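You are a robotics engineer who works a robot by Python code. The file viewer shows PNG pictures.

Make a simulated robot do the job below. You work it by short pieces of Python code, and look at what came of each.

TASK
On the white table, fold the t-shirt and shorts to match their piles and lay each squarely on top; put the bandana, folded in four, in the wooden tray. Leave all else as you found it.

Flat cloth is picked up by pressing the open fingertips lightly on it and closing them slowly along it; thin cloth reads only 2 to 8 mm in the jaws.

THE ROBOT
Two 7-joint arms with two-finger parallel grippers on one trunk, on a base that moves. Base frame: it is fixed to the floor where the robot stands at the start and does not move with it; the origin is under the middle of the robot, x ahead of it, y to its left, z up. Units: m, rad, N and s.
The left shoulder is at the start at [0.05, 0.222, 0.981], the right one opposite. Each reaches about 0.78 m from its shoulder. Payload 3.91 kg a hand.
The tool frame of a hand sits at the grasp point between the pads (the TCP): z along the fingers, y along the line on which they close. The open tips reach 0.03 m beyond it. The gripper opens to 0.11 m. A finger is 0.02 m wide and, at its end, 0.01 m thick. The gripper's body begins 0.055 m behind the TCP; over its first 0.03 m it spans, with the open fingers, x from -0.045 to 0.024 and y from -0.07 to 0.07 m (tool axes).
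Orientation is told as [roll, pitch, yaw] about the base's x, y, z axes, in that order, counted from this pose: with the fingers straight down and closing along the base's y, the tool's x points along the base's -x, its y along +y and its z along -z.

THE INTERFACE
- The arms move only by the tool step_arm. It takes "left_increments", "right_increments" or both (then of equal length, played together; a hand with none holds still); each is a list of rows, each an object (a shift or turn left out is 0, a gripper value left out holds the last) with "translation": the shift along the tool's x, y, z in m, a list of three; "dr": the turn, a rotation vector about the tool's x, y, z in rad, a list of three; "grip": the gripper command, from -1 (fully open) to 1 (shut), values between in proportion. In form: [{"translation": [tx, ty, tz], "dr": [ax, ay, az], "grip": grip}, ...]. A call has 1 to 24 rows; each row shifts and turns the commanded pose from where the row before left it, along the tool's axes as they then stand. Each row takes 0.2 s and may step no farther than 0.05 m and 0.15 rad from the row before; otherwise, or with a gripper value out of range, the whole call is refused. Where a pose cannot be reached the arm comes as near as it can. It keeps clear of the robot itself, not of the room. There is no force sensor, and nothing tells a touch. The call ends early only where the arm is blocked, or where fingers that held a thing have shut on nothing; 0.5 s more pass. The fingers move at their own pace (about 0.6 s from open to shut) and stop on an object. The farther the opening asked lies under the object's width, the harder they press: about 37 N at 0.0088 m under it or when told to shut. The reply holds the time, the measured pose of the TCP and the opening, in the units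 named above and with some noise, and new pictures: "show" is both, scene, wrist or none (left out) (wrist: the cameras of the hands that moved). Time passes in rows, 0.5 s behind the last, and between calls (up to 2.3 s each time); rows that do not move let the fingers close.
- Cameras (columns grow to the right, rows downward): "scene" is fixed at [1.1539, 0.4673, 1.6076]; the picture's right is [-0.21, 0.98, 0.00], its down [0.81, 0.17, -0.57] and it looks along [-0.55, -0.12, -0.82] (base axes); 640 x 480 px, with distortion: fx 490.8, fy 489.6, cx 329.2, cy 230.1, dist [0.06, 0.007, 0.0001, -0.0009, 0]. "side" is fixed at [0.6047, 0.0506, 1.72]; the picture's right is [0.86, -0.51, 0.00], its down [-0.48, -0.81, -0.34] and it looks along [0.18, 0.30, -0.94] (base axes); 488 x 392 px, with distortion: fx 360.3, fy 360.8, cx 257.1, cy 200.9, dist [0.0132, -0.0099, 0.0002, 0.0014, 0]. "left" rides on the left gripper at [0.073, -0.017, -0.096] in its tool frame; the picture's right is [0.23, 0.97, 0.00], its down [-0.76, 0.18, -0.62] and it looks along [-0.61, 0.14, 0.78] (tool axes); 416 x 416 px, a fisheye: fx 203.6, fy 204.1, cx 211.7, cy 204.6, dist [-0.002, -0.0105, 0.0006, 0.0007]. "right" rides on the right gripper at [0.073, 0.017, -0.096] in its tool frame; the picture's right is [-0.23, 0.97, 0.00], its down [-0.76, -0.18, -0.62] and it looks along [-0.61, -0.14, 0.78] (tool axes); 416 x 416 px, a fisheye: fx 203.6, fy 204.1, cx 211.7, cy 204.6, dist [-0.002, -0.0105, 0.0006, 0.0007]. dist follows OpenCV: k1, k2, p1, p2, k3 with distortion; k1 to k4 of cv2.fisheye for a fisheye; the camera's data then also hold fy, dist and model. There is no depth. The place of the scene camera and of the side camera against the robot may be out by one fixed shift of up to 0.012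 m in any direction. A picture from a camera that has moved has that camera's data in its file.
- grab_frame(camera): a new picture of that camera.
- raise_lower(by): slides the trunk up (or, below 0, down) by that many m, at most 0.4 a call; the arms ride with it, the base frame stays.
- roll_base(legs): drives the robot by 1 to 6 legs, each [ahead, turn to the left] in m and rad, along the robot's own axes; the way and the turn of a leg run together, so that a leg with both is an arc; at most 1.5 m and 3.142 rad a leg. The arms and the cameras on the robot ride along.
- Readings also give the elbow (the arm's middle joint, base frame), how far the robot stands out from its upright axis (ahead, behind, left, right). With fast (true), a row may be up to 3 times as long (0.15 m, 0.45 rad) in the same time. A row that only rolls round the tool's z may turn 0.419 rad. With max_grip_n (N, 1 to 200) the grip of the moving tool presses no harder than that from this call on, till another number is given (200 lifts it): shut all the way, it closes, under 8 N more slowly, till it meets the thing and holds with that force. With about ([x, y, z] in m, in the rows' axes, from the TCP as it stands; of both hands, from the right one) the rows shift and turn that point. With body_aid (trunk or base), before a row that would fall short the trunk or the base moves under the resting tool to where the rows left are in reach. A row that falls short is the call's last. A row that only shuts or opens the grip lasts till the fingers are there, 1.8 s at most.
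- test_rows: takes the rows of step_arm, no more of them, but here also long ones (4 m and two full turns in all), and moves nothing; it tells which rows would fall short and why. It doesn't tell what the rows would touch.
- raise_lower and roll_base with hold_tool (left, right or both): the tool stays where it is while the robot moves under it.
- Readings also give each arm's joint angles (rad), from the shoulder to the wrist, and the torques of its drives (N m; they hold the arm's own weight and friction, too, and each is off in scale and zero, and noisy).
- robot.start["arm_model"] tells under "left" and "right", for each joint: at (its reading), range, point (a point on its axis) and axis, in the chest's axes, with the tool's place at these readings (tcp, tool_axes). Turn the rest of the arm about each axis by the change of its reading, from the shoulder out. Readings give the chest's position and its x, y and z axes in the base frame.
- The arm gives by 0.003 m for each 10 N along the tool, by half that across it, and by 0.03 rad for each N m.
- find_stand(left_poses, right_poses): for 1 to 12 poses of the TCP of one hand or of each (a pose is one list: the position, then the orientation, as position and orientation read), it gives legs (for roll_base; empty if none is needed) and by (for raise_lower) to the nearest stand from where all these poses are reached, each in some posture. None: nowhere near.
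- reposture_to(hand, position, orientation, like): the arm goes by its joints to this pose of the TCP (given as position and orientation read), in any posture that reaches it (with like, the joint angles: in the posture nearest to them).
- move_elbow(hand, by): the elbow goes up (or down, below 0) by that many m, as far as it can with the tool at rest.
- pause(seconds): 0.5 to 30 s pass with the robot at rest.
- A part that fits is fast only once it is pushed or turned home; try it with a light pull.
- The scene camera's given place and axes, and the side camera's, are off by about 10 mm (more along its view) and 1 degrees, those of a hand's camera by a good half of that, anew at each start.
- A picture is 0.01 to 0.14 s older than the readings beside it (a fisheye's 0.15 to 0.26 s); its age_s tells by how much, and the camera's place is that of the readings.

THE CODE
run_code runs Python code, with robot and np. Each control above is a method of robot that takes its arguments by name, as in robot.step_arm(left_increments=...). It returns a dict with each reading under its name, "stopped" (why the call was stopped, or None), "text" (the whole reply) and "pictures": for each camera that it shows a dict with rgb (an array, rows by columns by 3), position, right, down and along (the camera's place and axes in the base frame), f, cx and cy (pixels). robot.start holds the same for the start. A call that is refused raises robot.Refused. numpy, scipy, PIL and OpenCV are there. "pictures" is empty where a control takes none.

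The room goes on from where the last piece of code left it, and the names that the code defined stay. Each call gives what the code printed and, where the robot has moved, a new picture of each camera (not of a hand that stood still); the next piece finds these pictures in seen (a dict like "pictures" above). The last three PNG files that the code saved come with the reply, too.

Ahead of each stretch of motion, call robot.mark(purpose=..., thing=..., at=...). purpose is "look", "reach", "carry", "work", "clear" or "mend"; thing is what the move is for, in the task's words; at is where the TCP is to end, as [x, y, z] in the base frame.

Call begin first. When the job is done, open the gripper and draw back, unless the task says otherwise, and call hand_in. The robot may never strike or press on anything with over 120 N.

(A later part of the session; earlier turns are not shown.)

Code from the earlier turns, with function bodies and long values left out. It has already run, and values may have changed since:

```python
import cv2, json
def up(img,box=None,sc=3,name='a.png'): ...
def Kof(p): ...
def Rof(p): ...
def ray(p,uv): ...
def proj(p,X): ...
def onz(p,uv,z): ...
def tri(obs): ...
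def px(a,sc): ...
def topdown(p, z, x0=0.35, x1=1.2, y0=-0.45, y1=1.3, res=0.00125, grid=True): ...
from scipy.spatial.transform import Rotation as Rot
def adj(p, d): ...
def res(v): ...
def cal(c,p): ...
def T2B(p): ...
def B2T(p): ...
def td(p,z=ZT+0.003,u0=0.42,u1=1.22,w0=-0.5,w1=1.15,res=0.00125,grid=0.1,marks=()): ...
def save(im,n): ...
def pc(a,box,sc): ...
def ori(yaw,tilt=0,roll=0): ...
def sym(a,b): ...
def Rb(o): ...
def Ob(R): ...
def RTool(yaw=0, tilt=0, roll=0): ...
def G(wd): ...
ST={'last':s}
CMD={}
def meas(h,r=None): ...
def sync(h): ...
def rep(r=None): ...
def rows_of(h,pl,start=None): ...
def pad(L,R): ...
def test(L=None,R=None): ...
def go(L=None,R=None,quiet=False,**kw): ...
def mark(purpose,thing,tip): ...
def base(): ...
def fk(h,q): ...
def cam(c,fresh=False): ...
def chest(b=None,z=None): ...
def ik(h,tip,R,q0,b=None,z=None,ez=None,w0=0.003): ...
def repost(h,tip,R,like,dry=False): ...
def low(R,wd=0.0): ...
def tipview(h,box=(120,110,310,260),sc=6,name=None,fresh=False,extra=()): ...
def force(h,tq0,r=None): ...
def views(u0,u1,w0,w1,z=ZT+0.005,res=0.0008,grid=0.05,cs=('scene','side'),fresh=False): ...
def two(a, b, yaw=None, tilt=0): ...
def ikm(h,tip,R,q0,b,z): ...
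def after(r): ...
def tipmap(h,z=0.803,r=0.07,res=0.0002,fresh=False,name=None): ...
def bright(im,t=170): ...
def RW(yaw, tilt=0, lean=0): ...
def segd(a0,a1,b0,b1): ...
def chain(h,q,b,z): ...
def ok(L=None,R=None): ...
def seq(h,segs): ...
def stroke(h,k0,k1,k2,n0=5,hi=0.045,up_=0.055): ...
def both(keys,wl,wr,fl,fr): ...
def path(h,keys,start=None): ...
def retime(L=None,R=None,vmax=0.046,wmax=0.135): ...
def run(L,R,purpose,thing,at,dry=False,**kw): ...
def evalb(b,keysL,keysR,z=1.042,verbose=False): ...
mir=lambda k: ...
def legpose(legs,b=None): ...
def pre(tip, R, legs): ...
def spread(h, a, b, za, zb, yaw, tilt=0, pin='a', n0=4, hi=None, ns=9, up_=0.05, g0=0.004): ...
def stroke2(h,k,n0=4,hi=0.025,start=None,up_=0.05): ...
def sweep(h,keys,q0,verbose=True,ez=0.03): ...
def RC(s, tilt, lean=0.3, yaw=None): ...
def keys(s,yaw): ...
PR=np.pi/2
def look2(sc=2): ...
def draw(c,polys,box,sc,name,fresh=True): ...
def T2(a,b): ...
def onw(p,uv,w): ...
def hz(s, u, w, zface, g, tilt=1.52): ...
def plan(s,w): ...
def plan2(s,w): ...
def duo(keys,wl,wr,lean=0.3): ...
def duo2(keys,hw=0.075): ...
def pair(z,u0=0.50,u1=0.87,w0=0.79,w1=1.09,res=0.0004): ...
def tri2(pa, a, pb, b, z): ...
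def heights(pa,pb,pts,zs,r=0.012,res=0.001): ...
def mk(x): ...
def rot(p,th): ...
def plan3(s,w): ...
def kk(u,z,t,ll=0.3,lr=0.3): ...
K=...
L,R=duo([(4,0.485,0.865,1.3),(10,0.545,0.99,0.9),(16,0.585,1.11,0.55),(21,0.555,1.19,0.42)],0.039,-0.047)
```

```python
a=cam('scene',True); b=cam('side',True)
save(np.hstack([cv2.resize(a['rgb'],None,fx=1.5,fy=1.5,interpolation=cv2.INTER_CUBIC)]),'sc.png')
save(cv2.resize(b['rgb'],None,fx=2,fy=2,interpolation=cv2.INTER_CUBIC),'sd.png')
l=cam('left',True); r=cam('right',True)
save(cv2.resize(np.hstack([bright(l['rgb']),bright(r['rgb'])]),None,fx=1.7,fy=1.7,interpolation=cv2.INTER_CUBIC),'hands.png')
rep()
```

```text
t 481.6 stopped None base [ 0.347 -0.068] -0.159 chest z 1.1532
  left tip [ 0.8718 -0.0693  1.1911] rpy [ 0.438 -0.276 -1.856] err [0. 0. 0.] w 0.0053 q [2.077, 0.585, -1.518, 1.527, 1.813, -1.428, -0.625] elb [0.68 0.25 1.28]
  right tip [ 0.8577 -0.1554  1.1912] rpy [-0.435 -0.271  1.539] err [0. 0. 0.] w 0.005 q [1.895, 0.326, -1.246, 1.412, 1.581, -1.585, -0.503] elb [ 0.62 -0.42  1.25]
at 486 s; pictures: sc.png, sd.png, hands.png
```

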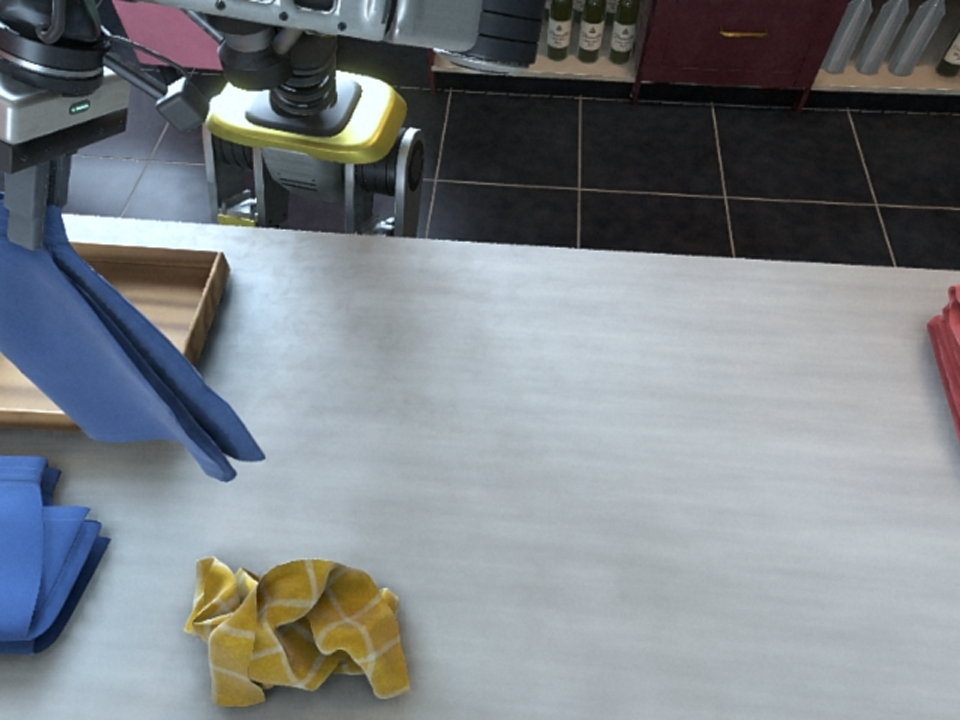

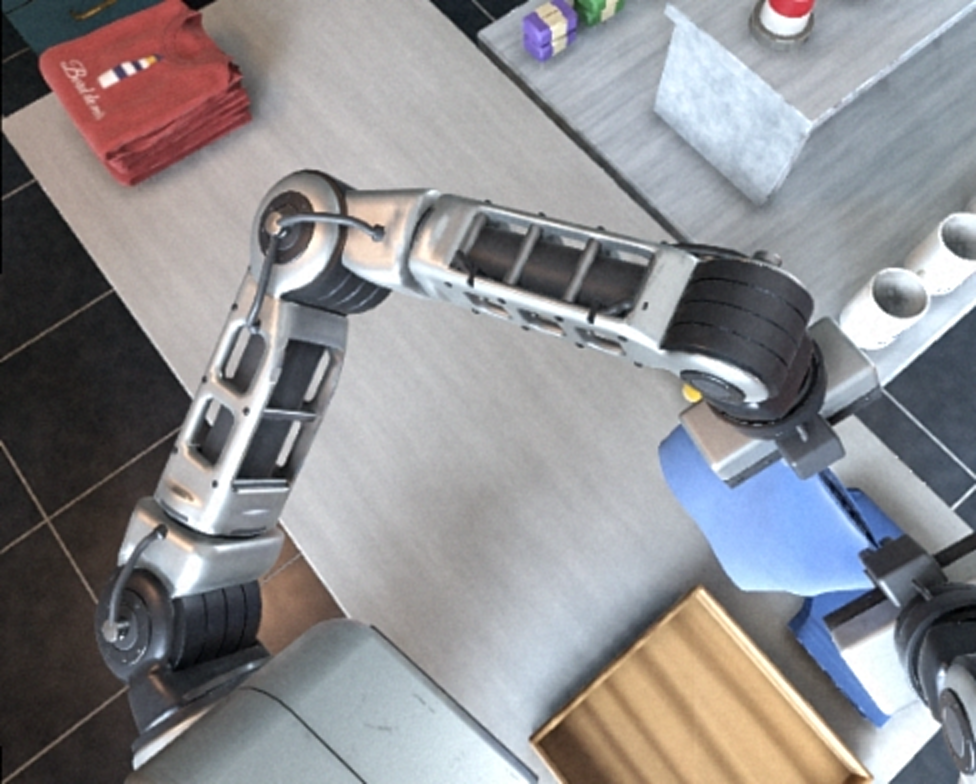

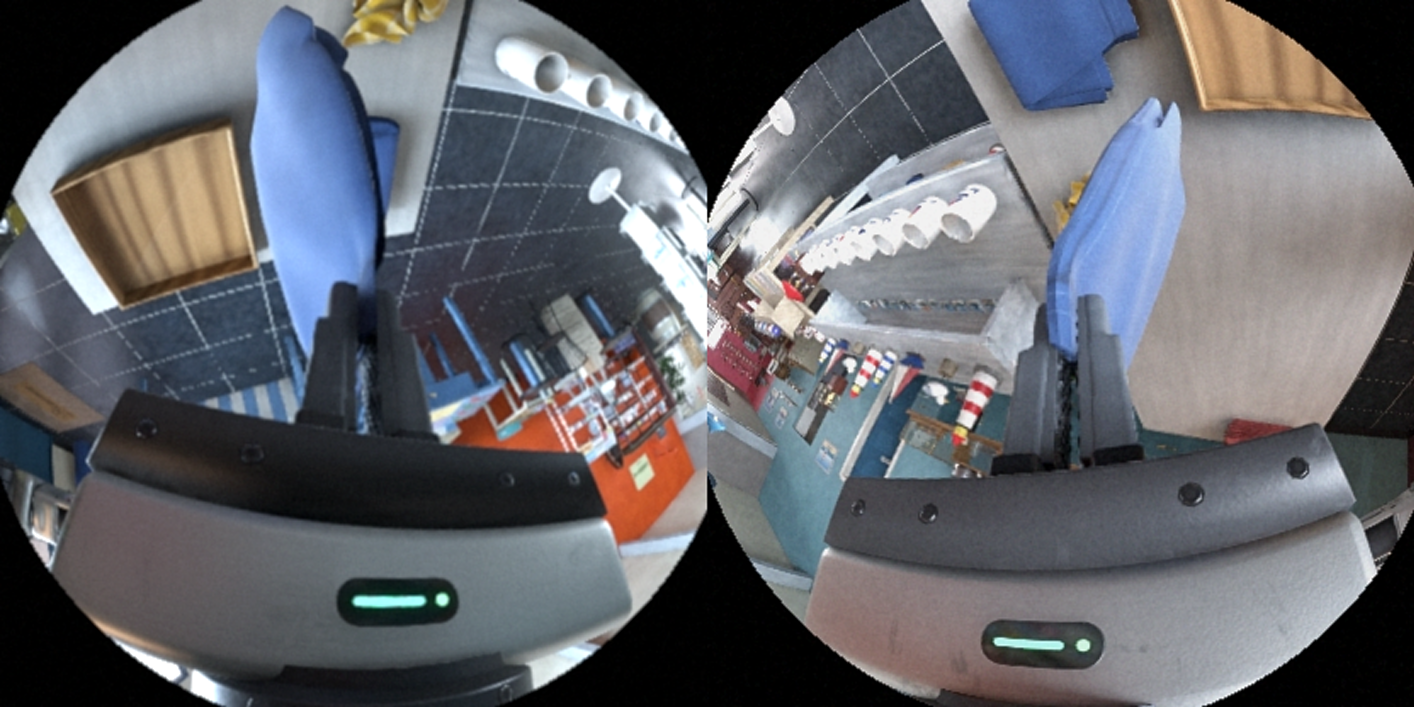

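```python
L,R=duo([(7,0.885,1.172,0.42),(11,0.895,1.145,0.42)],-0.253,-0.339)
print(run(L,R,'carry','shorts',(0.895,-0.296,1.145),dry=True))
run(L,R,'carry','shorts',(0.895,-0.296,1.145))
```

```text
left max step 0.035 0.023 rows 11
right max step 0.036 0.022 rows 11
every row is in reach
True
left max step 0.035 0.023 rows 11
right max step 0.036 0.022 rows 11
every row is in reach
t 489.3 stopped None base [ 0.347 -0.068] -0.159 chest z 1.1532
  left tip [ 0.8939 -0.2532  1.1453] rpy [ 0.442 -0.269 -1.702] err [-1.1 -0.2  0.3] w 0.0053 q [1.997, -0.03, -1.599, 1.007, 1.674, -1.333, -0.405] elb [0.7  0.07 1.27]
  right tip [ 0.8943 -0.3392  1.1458] rpy [-0.438 -0.269  1.692] err [-0.7 -0.2  0.8] w 0.005 q [1.737, 0.661, -1.194, 1.278, 1.639, -1.562, -1.136] elb [ 0.57 -0.5   1.2 ]
at 489 s; pictures: scene, right, left, side
```

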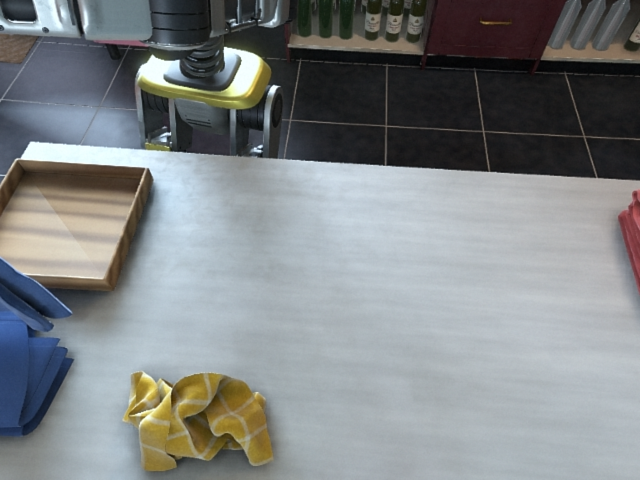

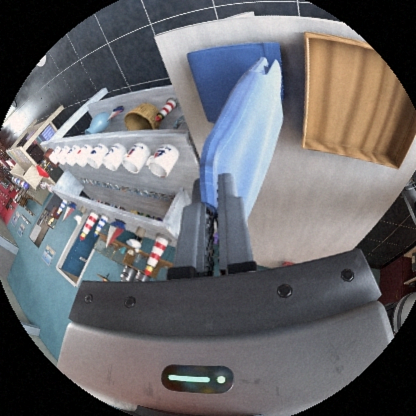

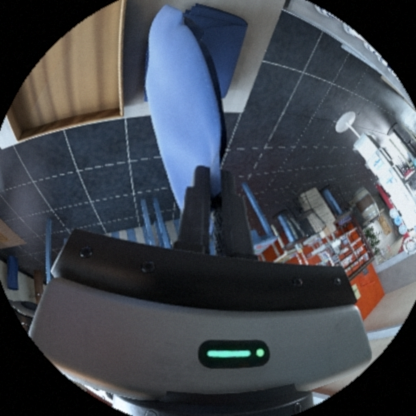

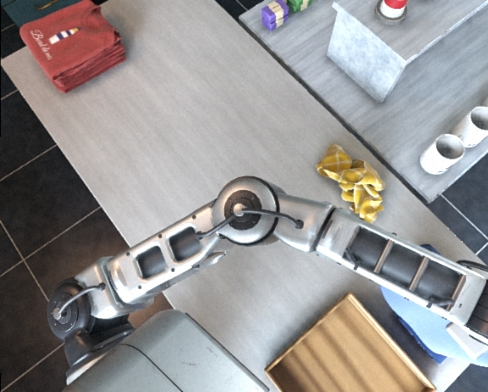

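```python
a=bright(td(cam('left',True),z=0.85,u0=0.8,u1=1.12,w0=-0.42,w1=-0.08,res=0.0006,grid=0.02));b=bright(td(cam('right',True),z=0.85,u0=0.8,u1=1.12,w0=-0.42,w1=-0.08,res=0.0006,grid=0.02));c=bright(td(cam('scene',True),z=0.85,u0=0.8,u1=1.12,w0=-0.42,w1=-0.08,res=0.0006,grid=0.02))
save(np.hstack([a,b,c]),'pair.png')
l=cam('left',True); r=cam('right',True)
save(np.hstack([cv2.resize(bright(l['rgb'])[0:240,100:320],None,fx=3.3,fy=3.3,interpolation=cv2.INTER_CUBIC),cv2.resize(bright(r['rgb'])[0:240,130:350],None,fx=3.3,fy=3.3,interpolation=cv2.INTER_CUBIC)]),'hands.png')
print(B2T(l['position']),B2T(r['position']))
```

```text
[ 0.83704101 -0.14643778  1.22894999] [ 0.8392288  -0.44762206  1.22382019]
at 490 s; pictures: pair.png, hands.png
```

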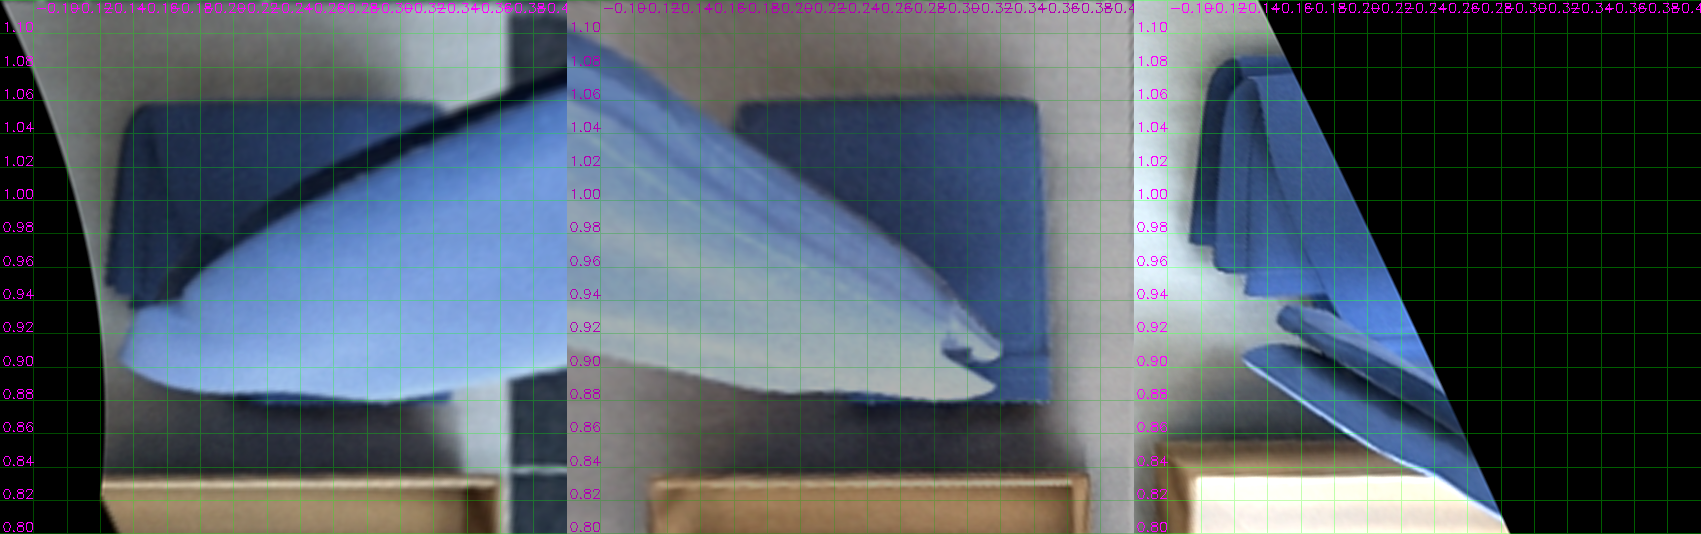

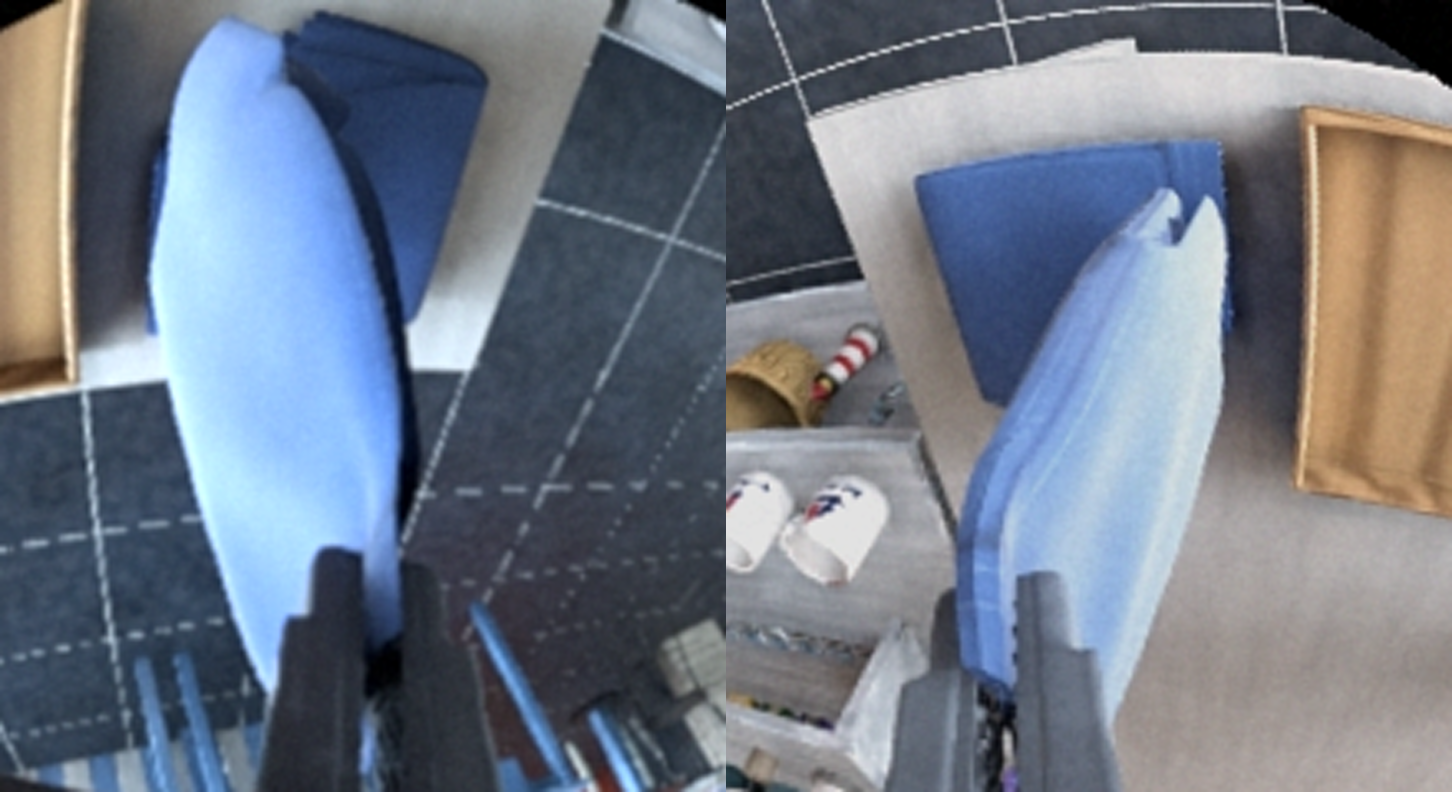

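```python
def duo3(keys,wl=-0.253,wr=-0.339):
    # key: row,u,z,tilt,leanL[,opening]
    L=path('left',[(k[0],(k[1],wl,k[2]),RC(1,k[3],k[4]))+tuple(k[5:]) for k in keys])
    R=path('right',[(k[0],(k[1],wr,k[2]),RC(-1,k[3],0.3,PR))+tuple(k[5:]) for k in keys]); return L,R
L,R=duo3([(4,0.932,1.124,0.42,0.3),(8,0.968,1.097,0.46,0.32),(12,0.996,1.066,0.55,0.36)])
if run(L,R,'work','shorts',(0.996,-0.296,1.066),dry=True):
    run(L,R,'work','shorts',(0.996,-0.296,1.066))
    def tri3(z=0.83,u0=0.8,u1=1.12,w0=-0.42,w1=-0.08,res=0.0006):
        save(np.hstack([bright(td(cam(c,True),z=z,u0=u0,u1=u1,w0=w0,w1=w1,res=res,grid=0.02)) for c in ('left','right','scene')]),'pair.png')
    tri3()
    def hands(sc=1.7):
        l=cam('left',True); r=cam('right',True)
        save(cv2.resize(np.hstack([bright(l['rgb']),bright(r['rgb'])]),None,fx=sc,fy=sc,interpolation=cv2.INTER_CUBIC),'hands.png')
    hands(2)
```

```text
left max step 0.011 0.025 rows 12
right max step 0.011 0.023 rows 12
every row is in reach
left max step 0.011 0.025 rows 12
right max step 0.011 0.023 rows 12
every row is in reach
t 492.8 stopped None base [ 0.347 -0.068] -0.159 chest z 1.1532
  left tip [ 0.9947 -0.2529  1.0658] rpy [ 0.579 -0.305 -1.762] err [-1.3  0.1 -0.2] w 0.0053 q [1.785, -0.084, -1.672, 0.737, 1.557, -1.049, -0.632] elb [0.71 0.05 1.21]
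  right tip [ 0.9948 -0.3391  1.0662] rpy [-0.572 -0.255  1.729] err [-1.2 -0.1  0.2] w 0.005 q [1.583, 0.473, -1.204, 0.932, 1.511, -1.274, -1.388] elb [ 0.61 -0.46  1.16]
at 493 s; pictures: scene, right, left, side, pair.png, hands.png
```

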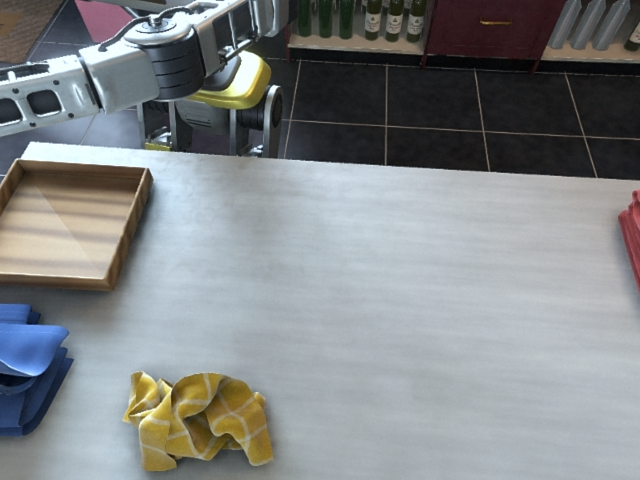

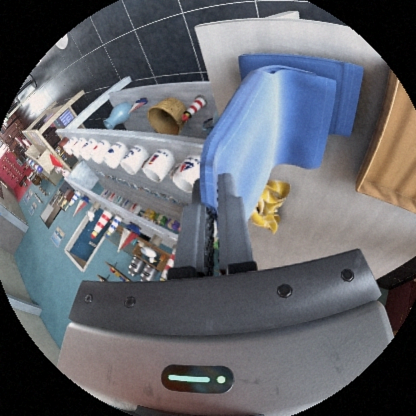

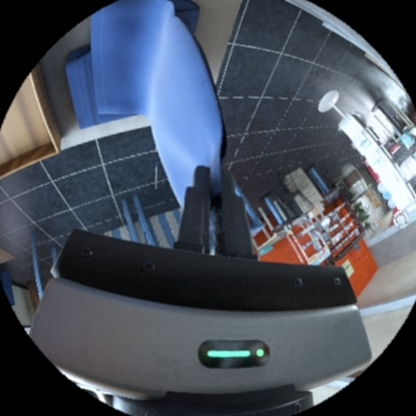

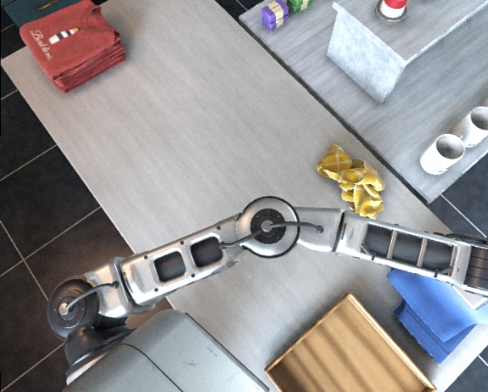

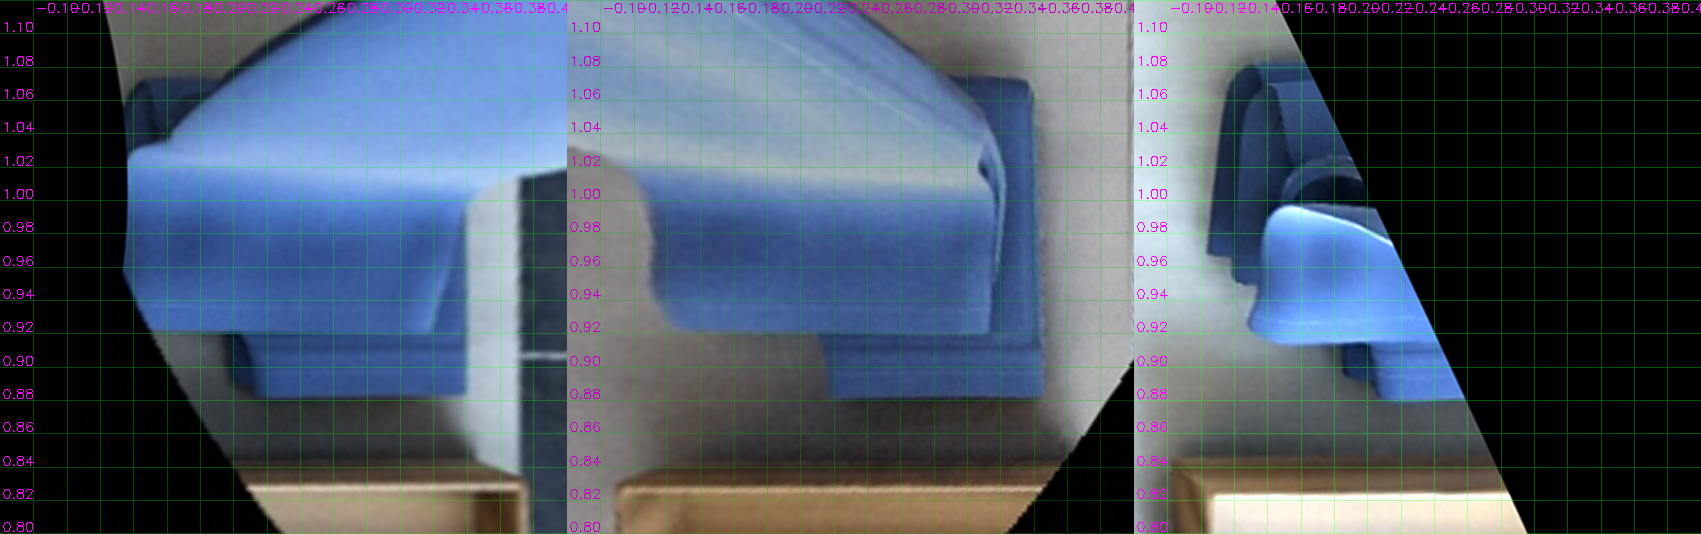

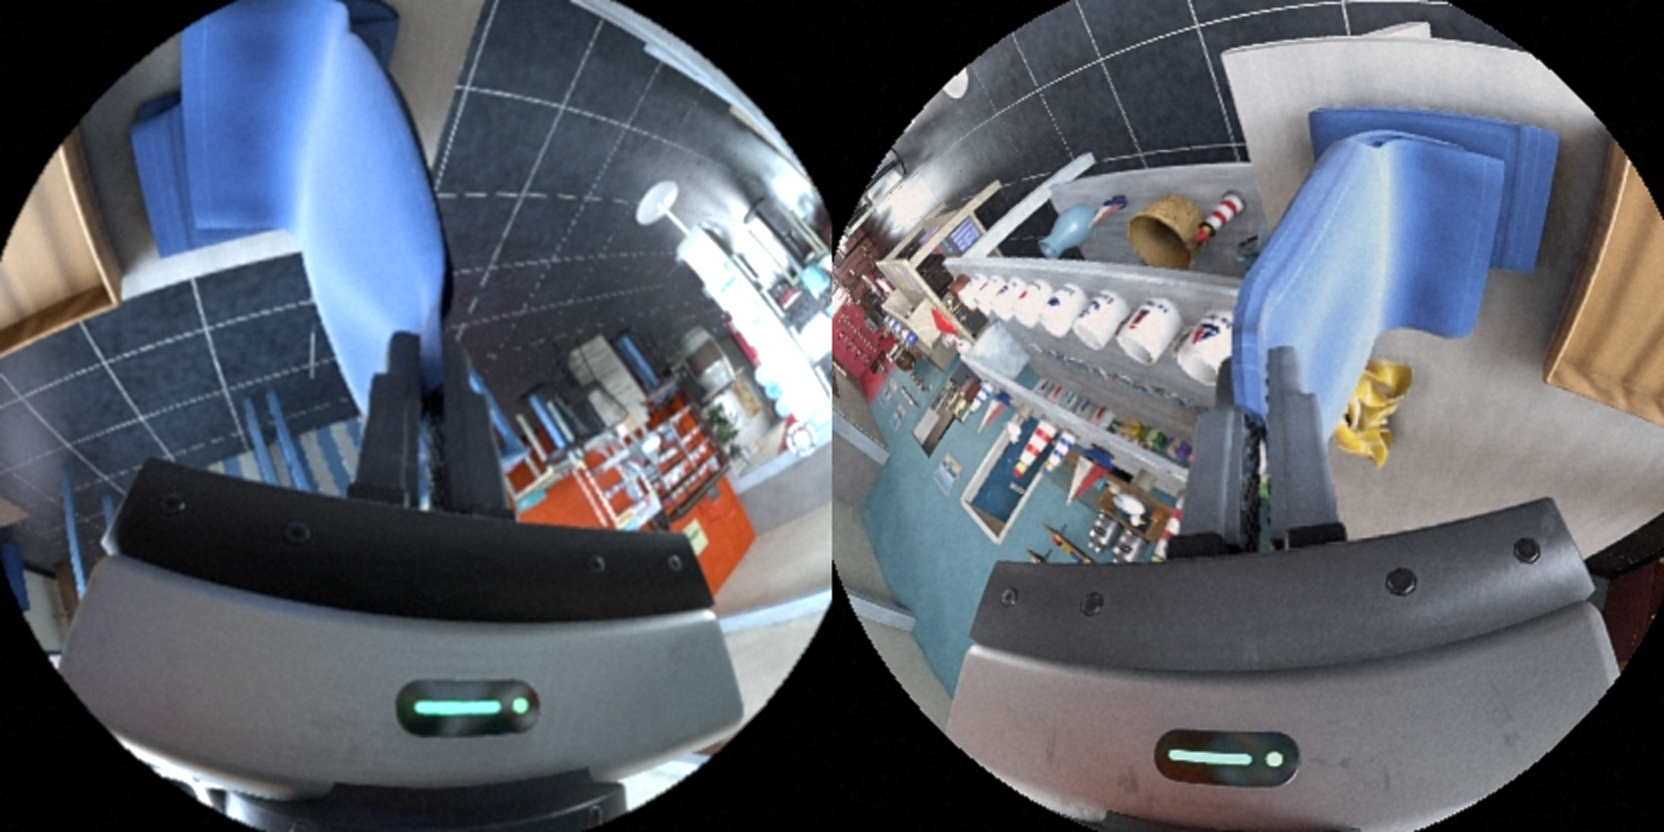

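```python
L,R=duo3([(4,1.022,1.03,0.68,0.42),(8,1.026,0.995,0.78,0.45),(12,0.995,0.95,0.8,0.42),(16,0.952,0.90,0.8,0.36),(20,0.922,0.862,0.78,0.3)])
if run(L,R,'work','shorts',(0.922,-0.296,0.862),dry=True):
    run(L,R,'work','shorts',(0.922,-0.296,0.862))
    tri3(0.835)
    hands(2)
```

```text
left max step 0.017 0.036 rows 20
right max step 0.017 0.033 rows 20
every row is in reach
left max step 0.017 0.036 rows 20
right max step 0.017 0.033 rows 20
every row is in reach
t 497.8 stopped None base [ 0.347 -0.068] -0.159 chest z 1.1539
  left tip [ 0.9208 -0.2527  0.8623] rpy [ 0.81  -0.215 -1.788] err [-1.2  0.3  0.3] w 0.0053 q [1.529, -0.024, -2.025, 1.281, 0.707, -0.89, 0.302] elb [0.72 0.07 1.13]
  right tip [ 0.9212 -0.3392  0.8619] rpy [-0.801 -0.211  1.781] err [-0.8 -0.2 -0.1] w 0.005 q [1.086, 0.831, -1.335, 1.541, 1.101, -0.62, -1.075] elb [ 0.52 -0.53  1.06]
at 498 s; pictures: scene, right, left, side, pair.png, hands.png
```

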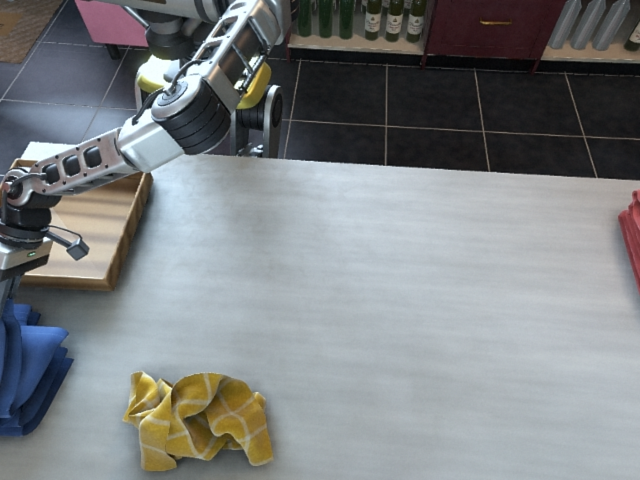

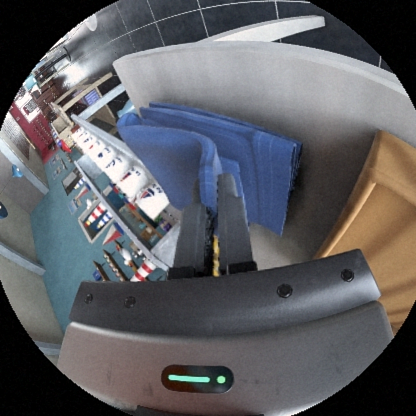

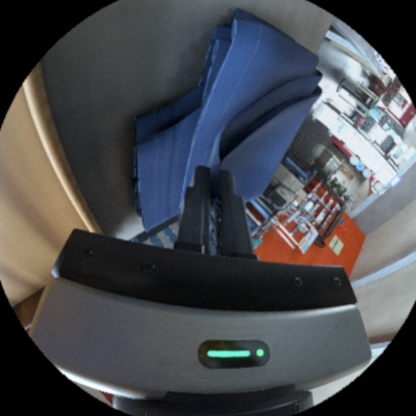

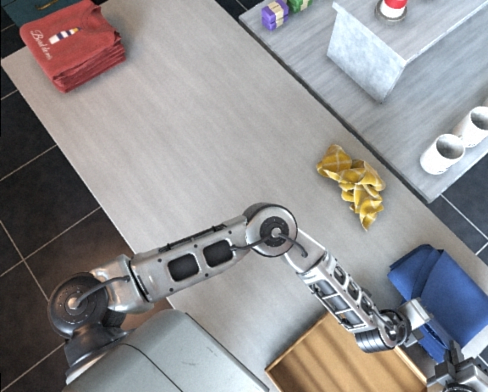

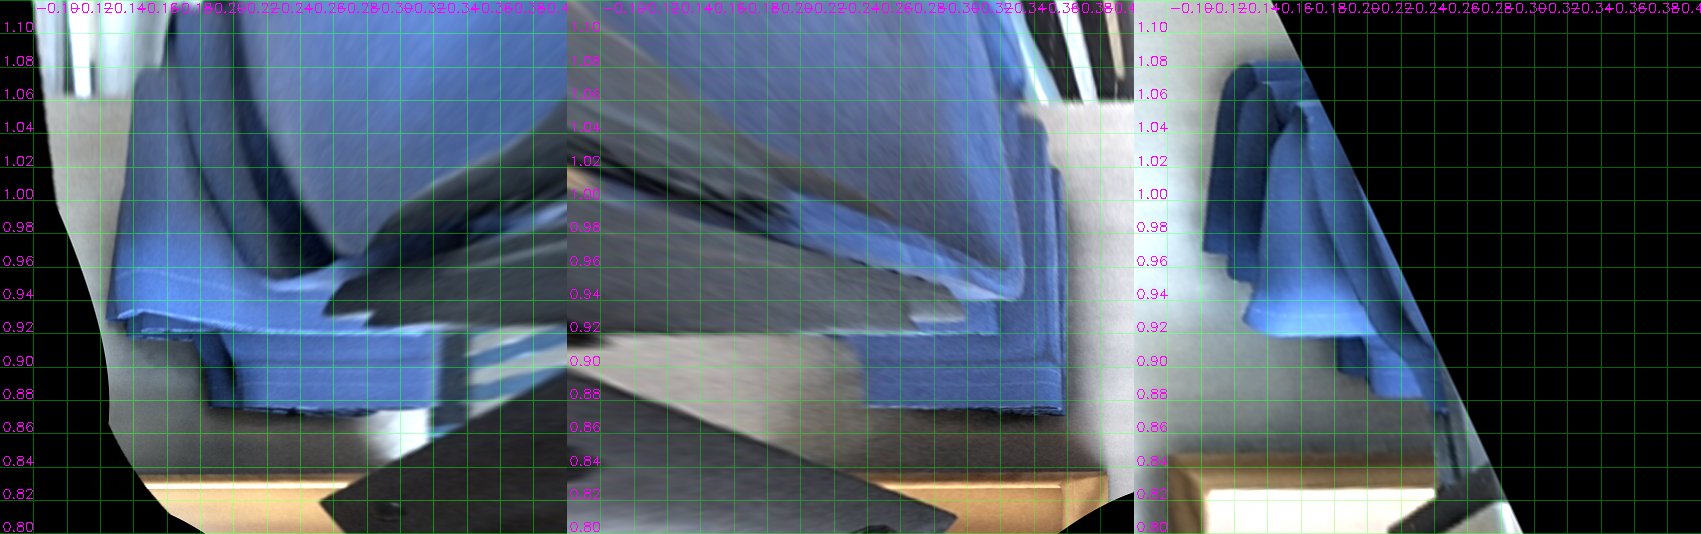

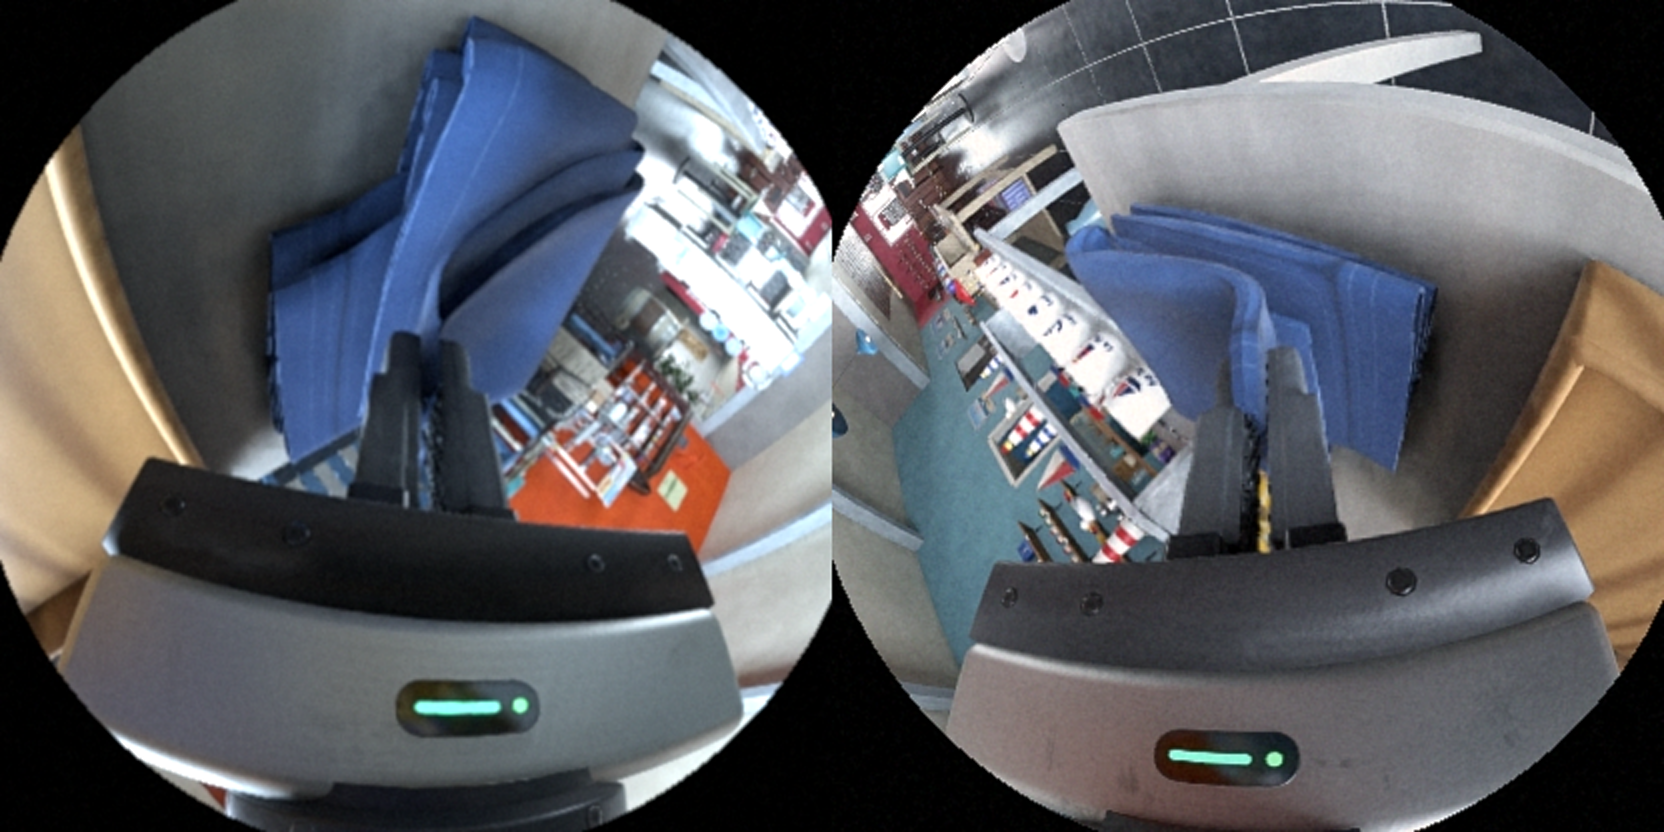

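```python
s=cam('side',True)
save(np.hstack([bright(td(s,z=z,u0=0.8,u1=1.14,w0=-0.42,w1=-0.08,res=0.0005,grid=0.02)) for z in (0.82,0.845)]),'pair.png')
save(cv2.resize(bright(s['rgb'])[220:392,340:488],None,fx=5,fy=5,interpolation=cv2.INTER_CUBIC),'z.png')
```

```text
at 498 s; pictures: pair.png, z.png
```

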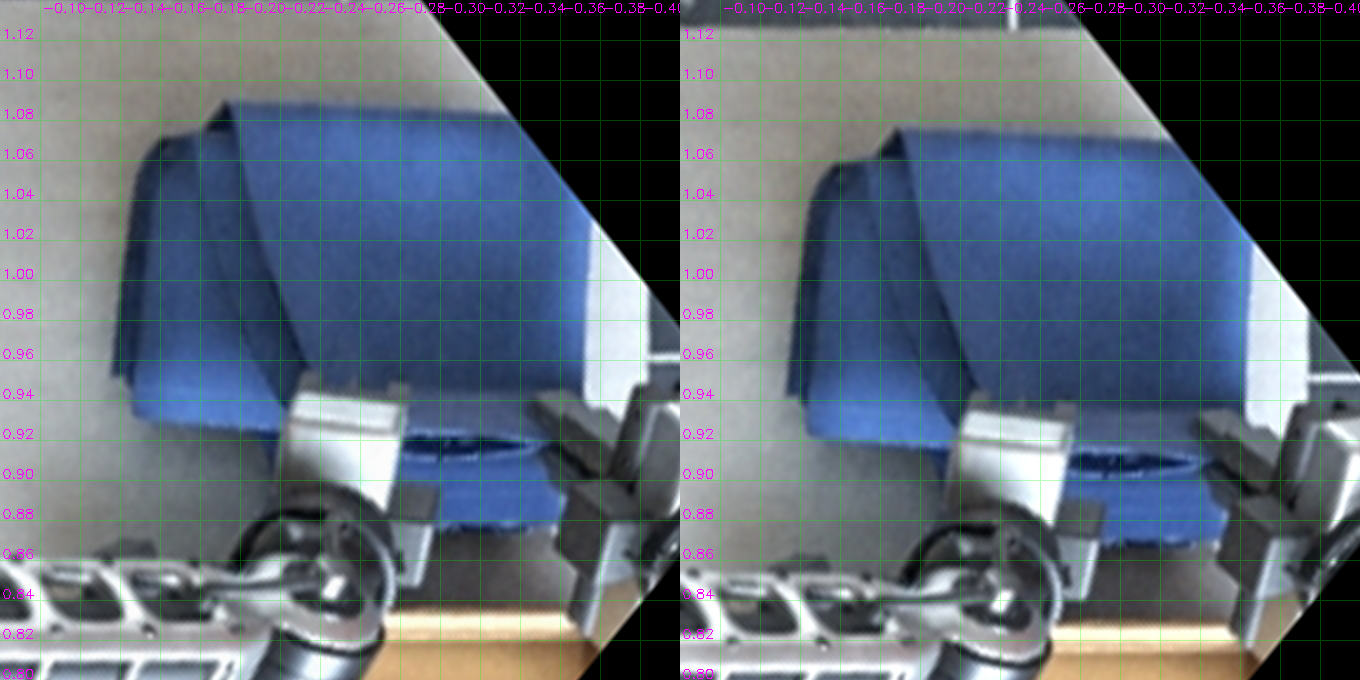

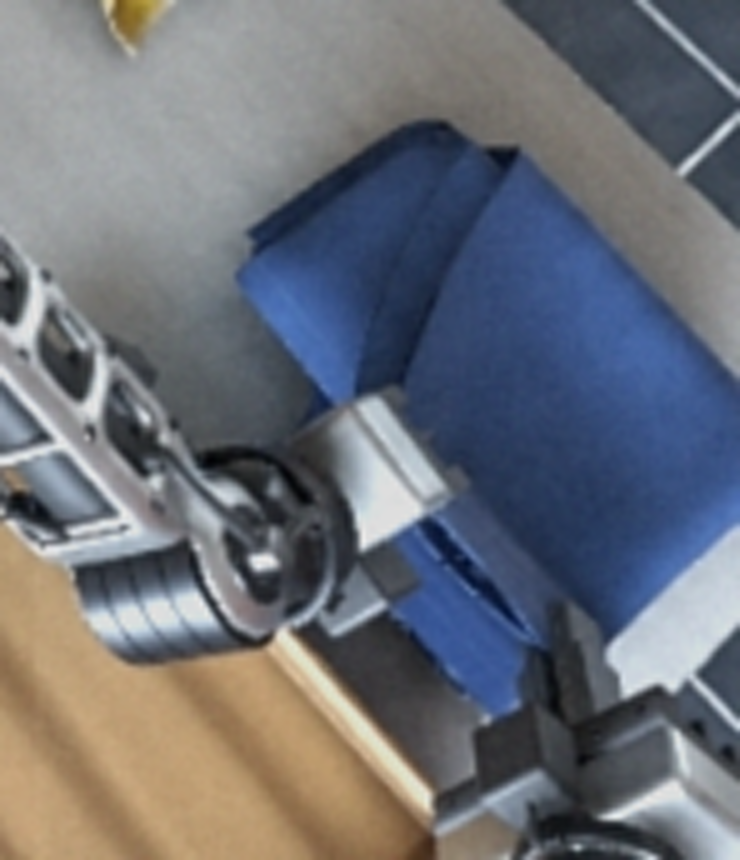

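```python
out=[]
for h,s,w,yw in(('left',1,-0.253,None),('right',-1,-0.339,PR)):
    R_=RC(s,0.76,0.3,yw); p=np.array([0.913,w,0.851]); y=R_[:,1]*np.sign(R_[2,1])
    p1=p+y*0.0125; ax=np.array([np.sin(0.76),0,-np.cos(0.76)])
    out.append(seq(h,[[(3,p,R_)],[(3,p1,R_,0.03)],[(1,None),(5,p1-np.array([0.035,0,-0.018])),(9,p1+np.array([-0.06,s*0.005,0.09]))]]))
L,R=out
if run(L,R,'work','shorts',(0.913,-0.296,0.851),dry=True):
    mark('work','shorts',(0.913,-0.296,0.851)); go(L[:3],R[:3],quiet=True)
    mark('clear','shorts',L[-1][0]); go(L[3:],R[3:])
    tri3(0.838); hands(2)
```

```text
left max step 0.023 0.007 rows 15
right max step 0.023 0.007 rows 15
every row is in reach
t 501.7 stopped None base [ 0.347 -0.068] -0.159 chest z 1.1531
  left tip [ 0.8611 -0.248   0.9497] rpy [ 0.782 -0.218 -1.784] err [-1.   0.   0.1] w 0.0302 q [1.723, 0.054, -1.902, 1.616, 0.85, -1.115, 0.328] elb [0.72 0.09 1.19]
  right tip [ 0.8607 -0.3439  0.9505] rpy [-0.78  -0.215  1.776] err [-1.4  0.1  0.9] w 0.0301 q [1.175, 1.049, -1.246, 1.895, 1.155, -0.836, -0.955] elb [ 0.48 -0.57  1.1 ]
at 502 s; pictures: scene, right, left, side, pair.png, hands.png
```

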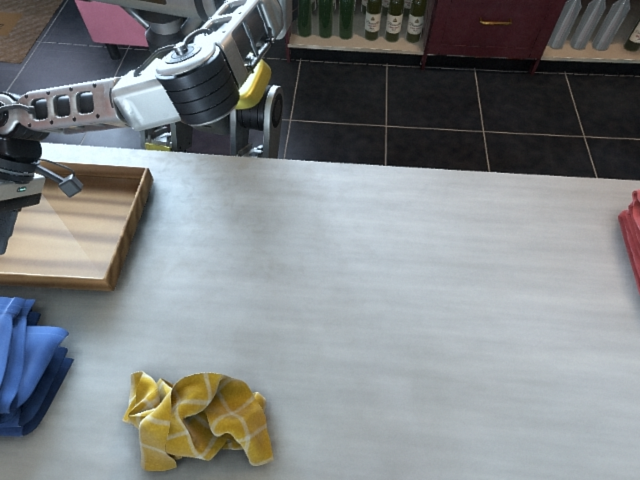

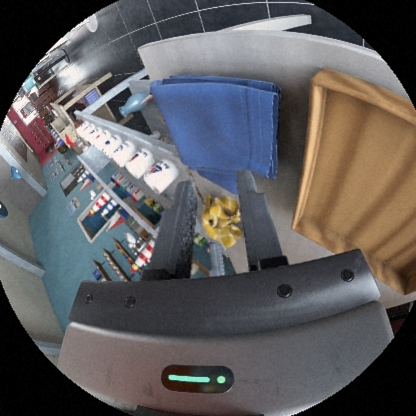

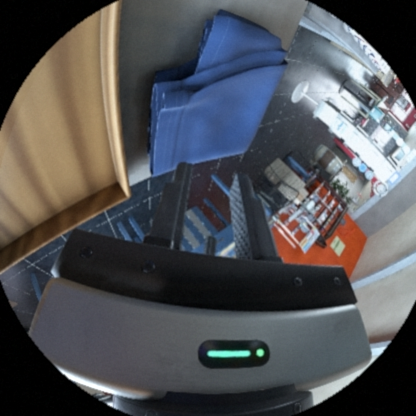

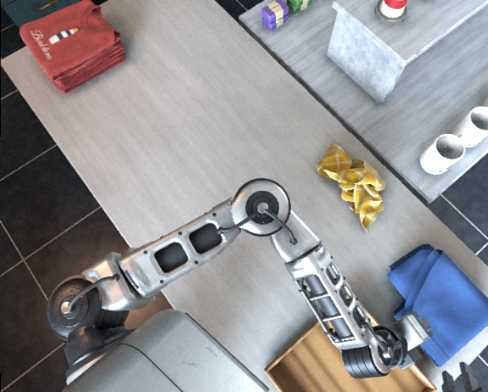

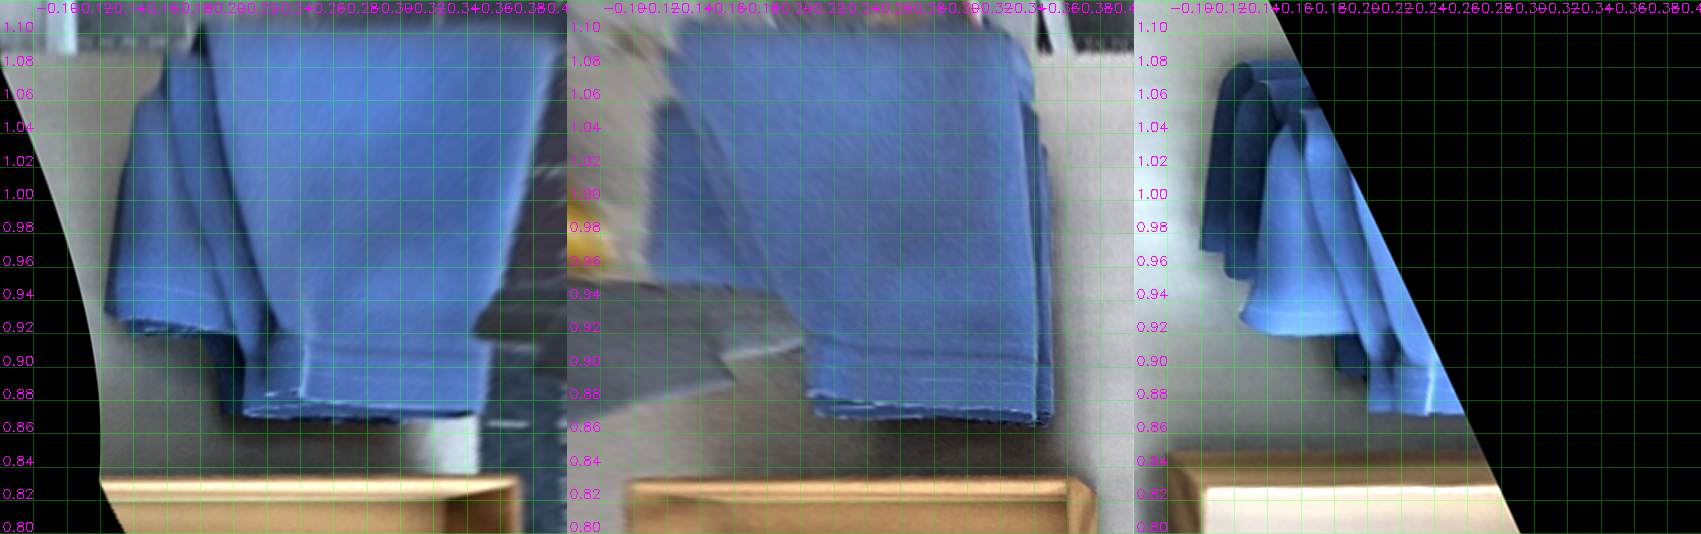

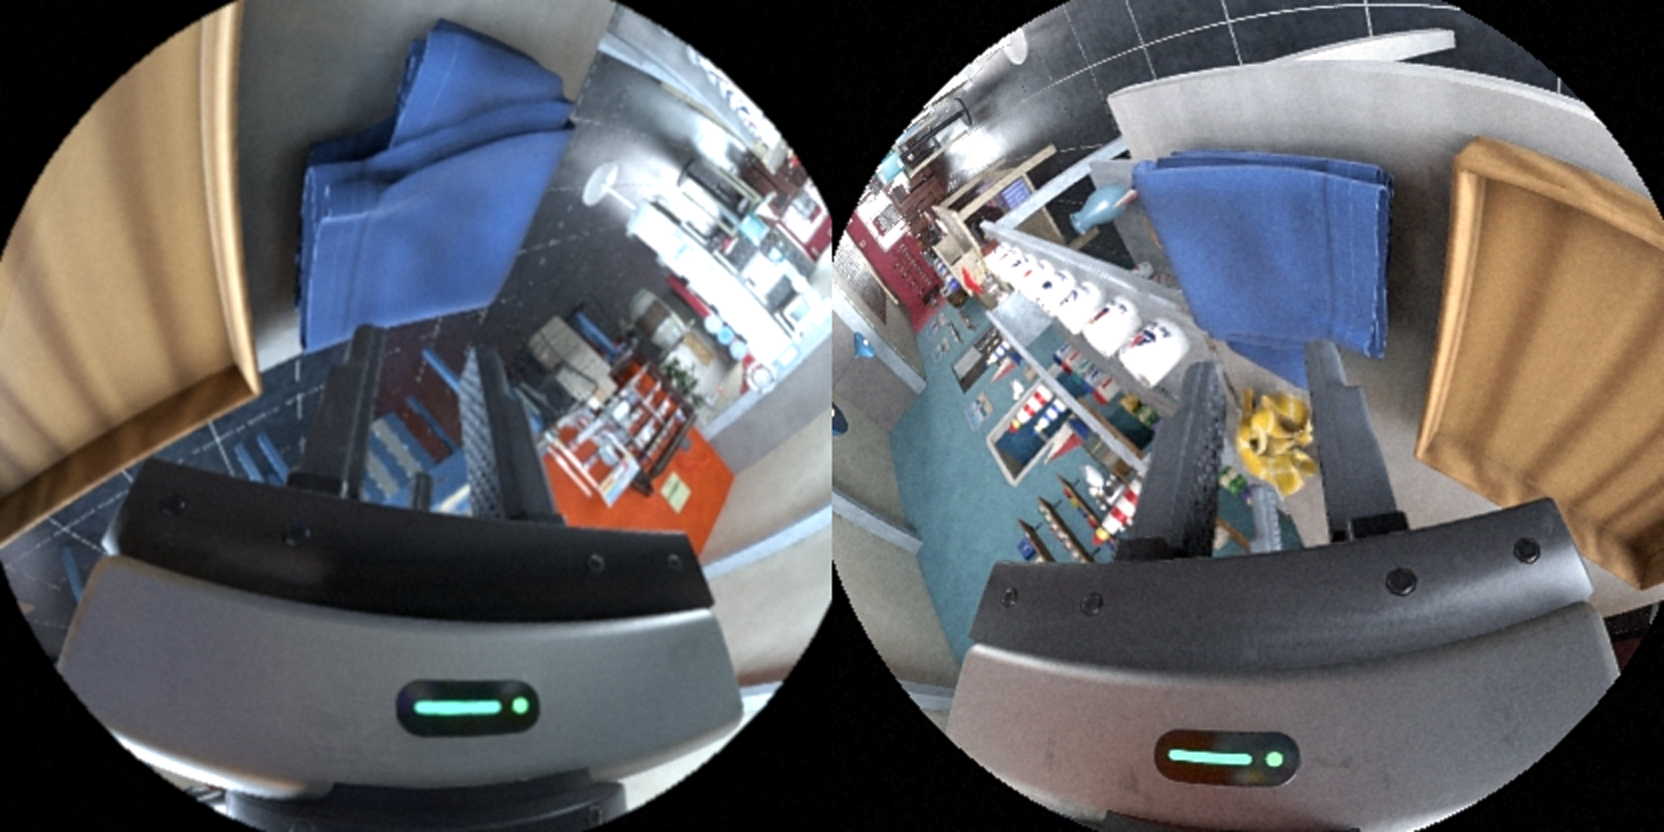

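```python
s=cam('side',True); sc=cam('scene',True); l=cam('left',True); r=cam('right',True)
save(np.hstack([bright(td(p,z=0.85,u0=0.84,u1=1.14,w0=-0.42,w1=-0.10,res=0.0007,grid=0.02)) for p in (s,l,r,sc)]),'pair.png')
save(np.hstack([cv2.resize(bright(l['rgb'])[0:180,130:310],None,fx=4.5,fy=4.5,interpolation=cv2.INTER_CUBIC),cv2.resize(bright(r['rgb'])[50:230,130:310],None,fx=4.5,fy=4.5,interpolation=cv2.INTER_CUBIC)]),'hands.png')
save(np.hstack([cv2.resize(bright(sc['rgb'])[280:480,0:300],None,fx=4,fy=4,interpolation=cv2.INTER_CUBIC)]),'z.png')
```

```text
at 502 s; pictures: pair.png, hands.png, z.png
```

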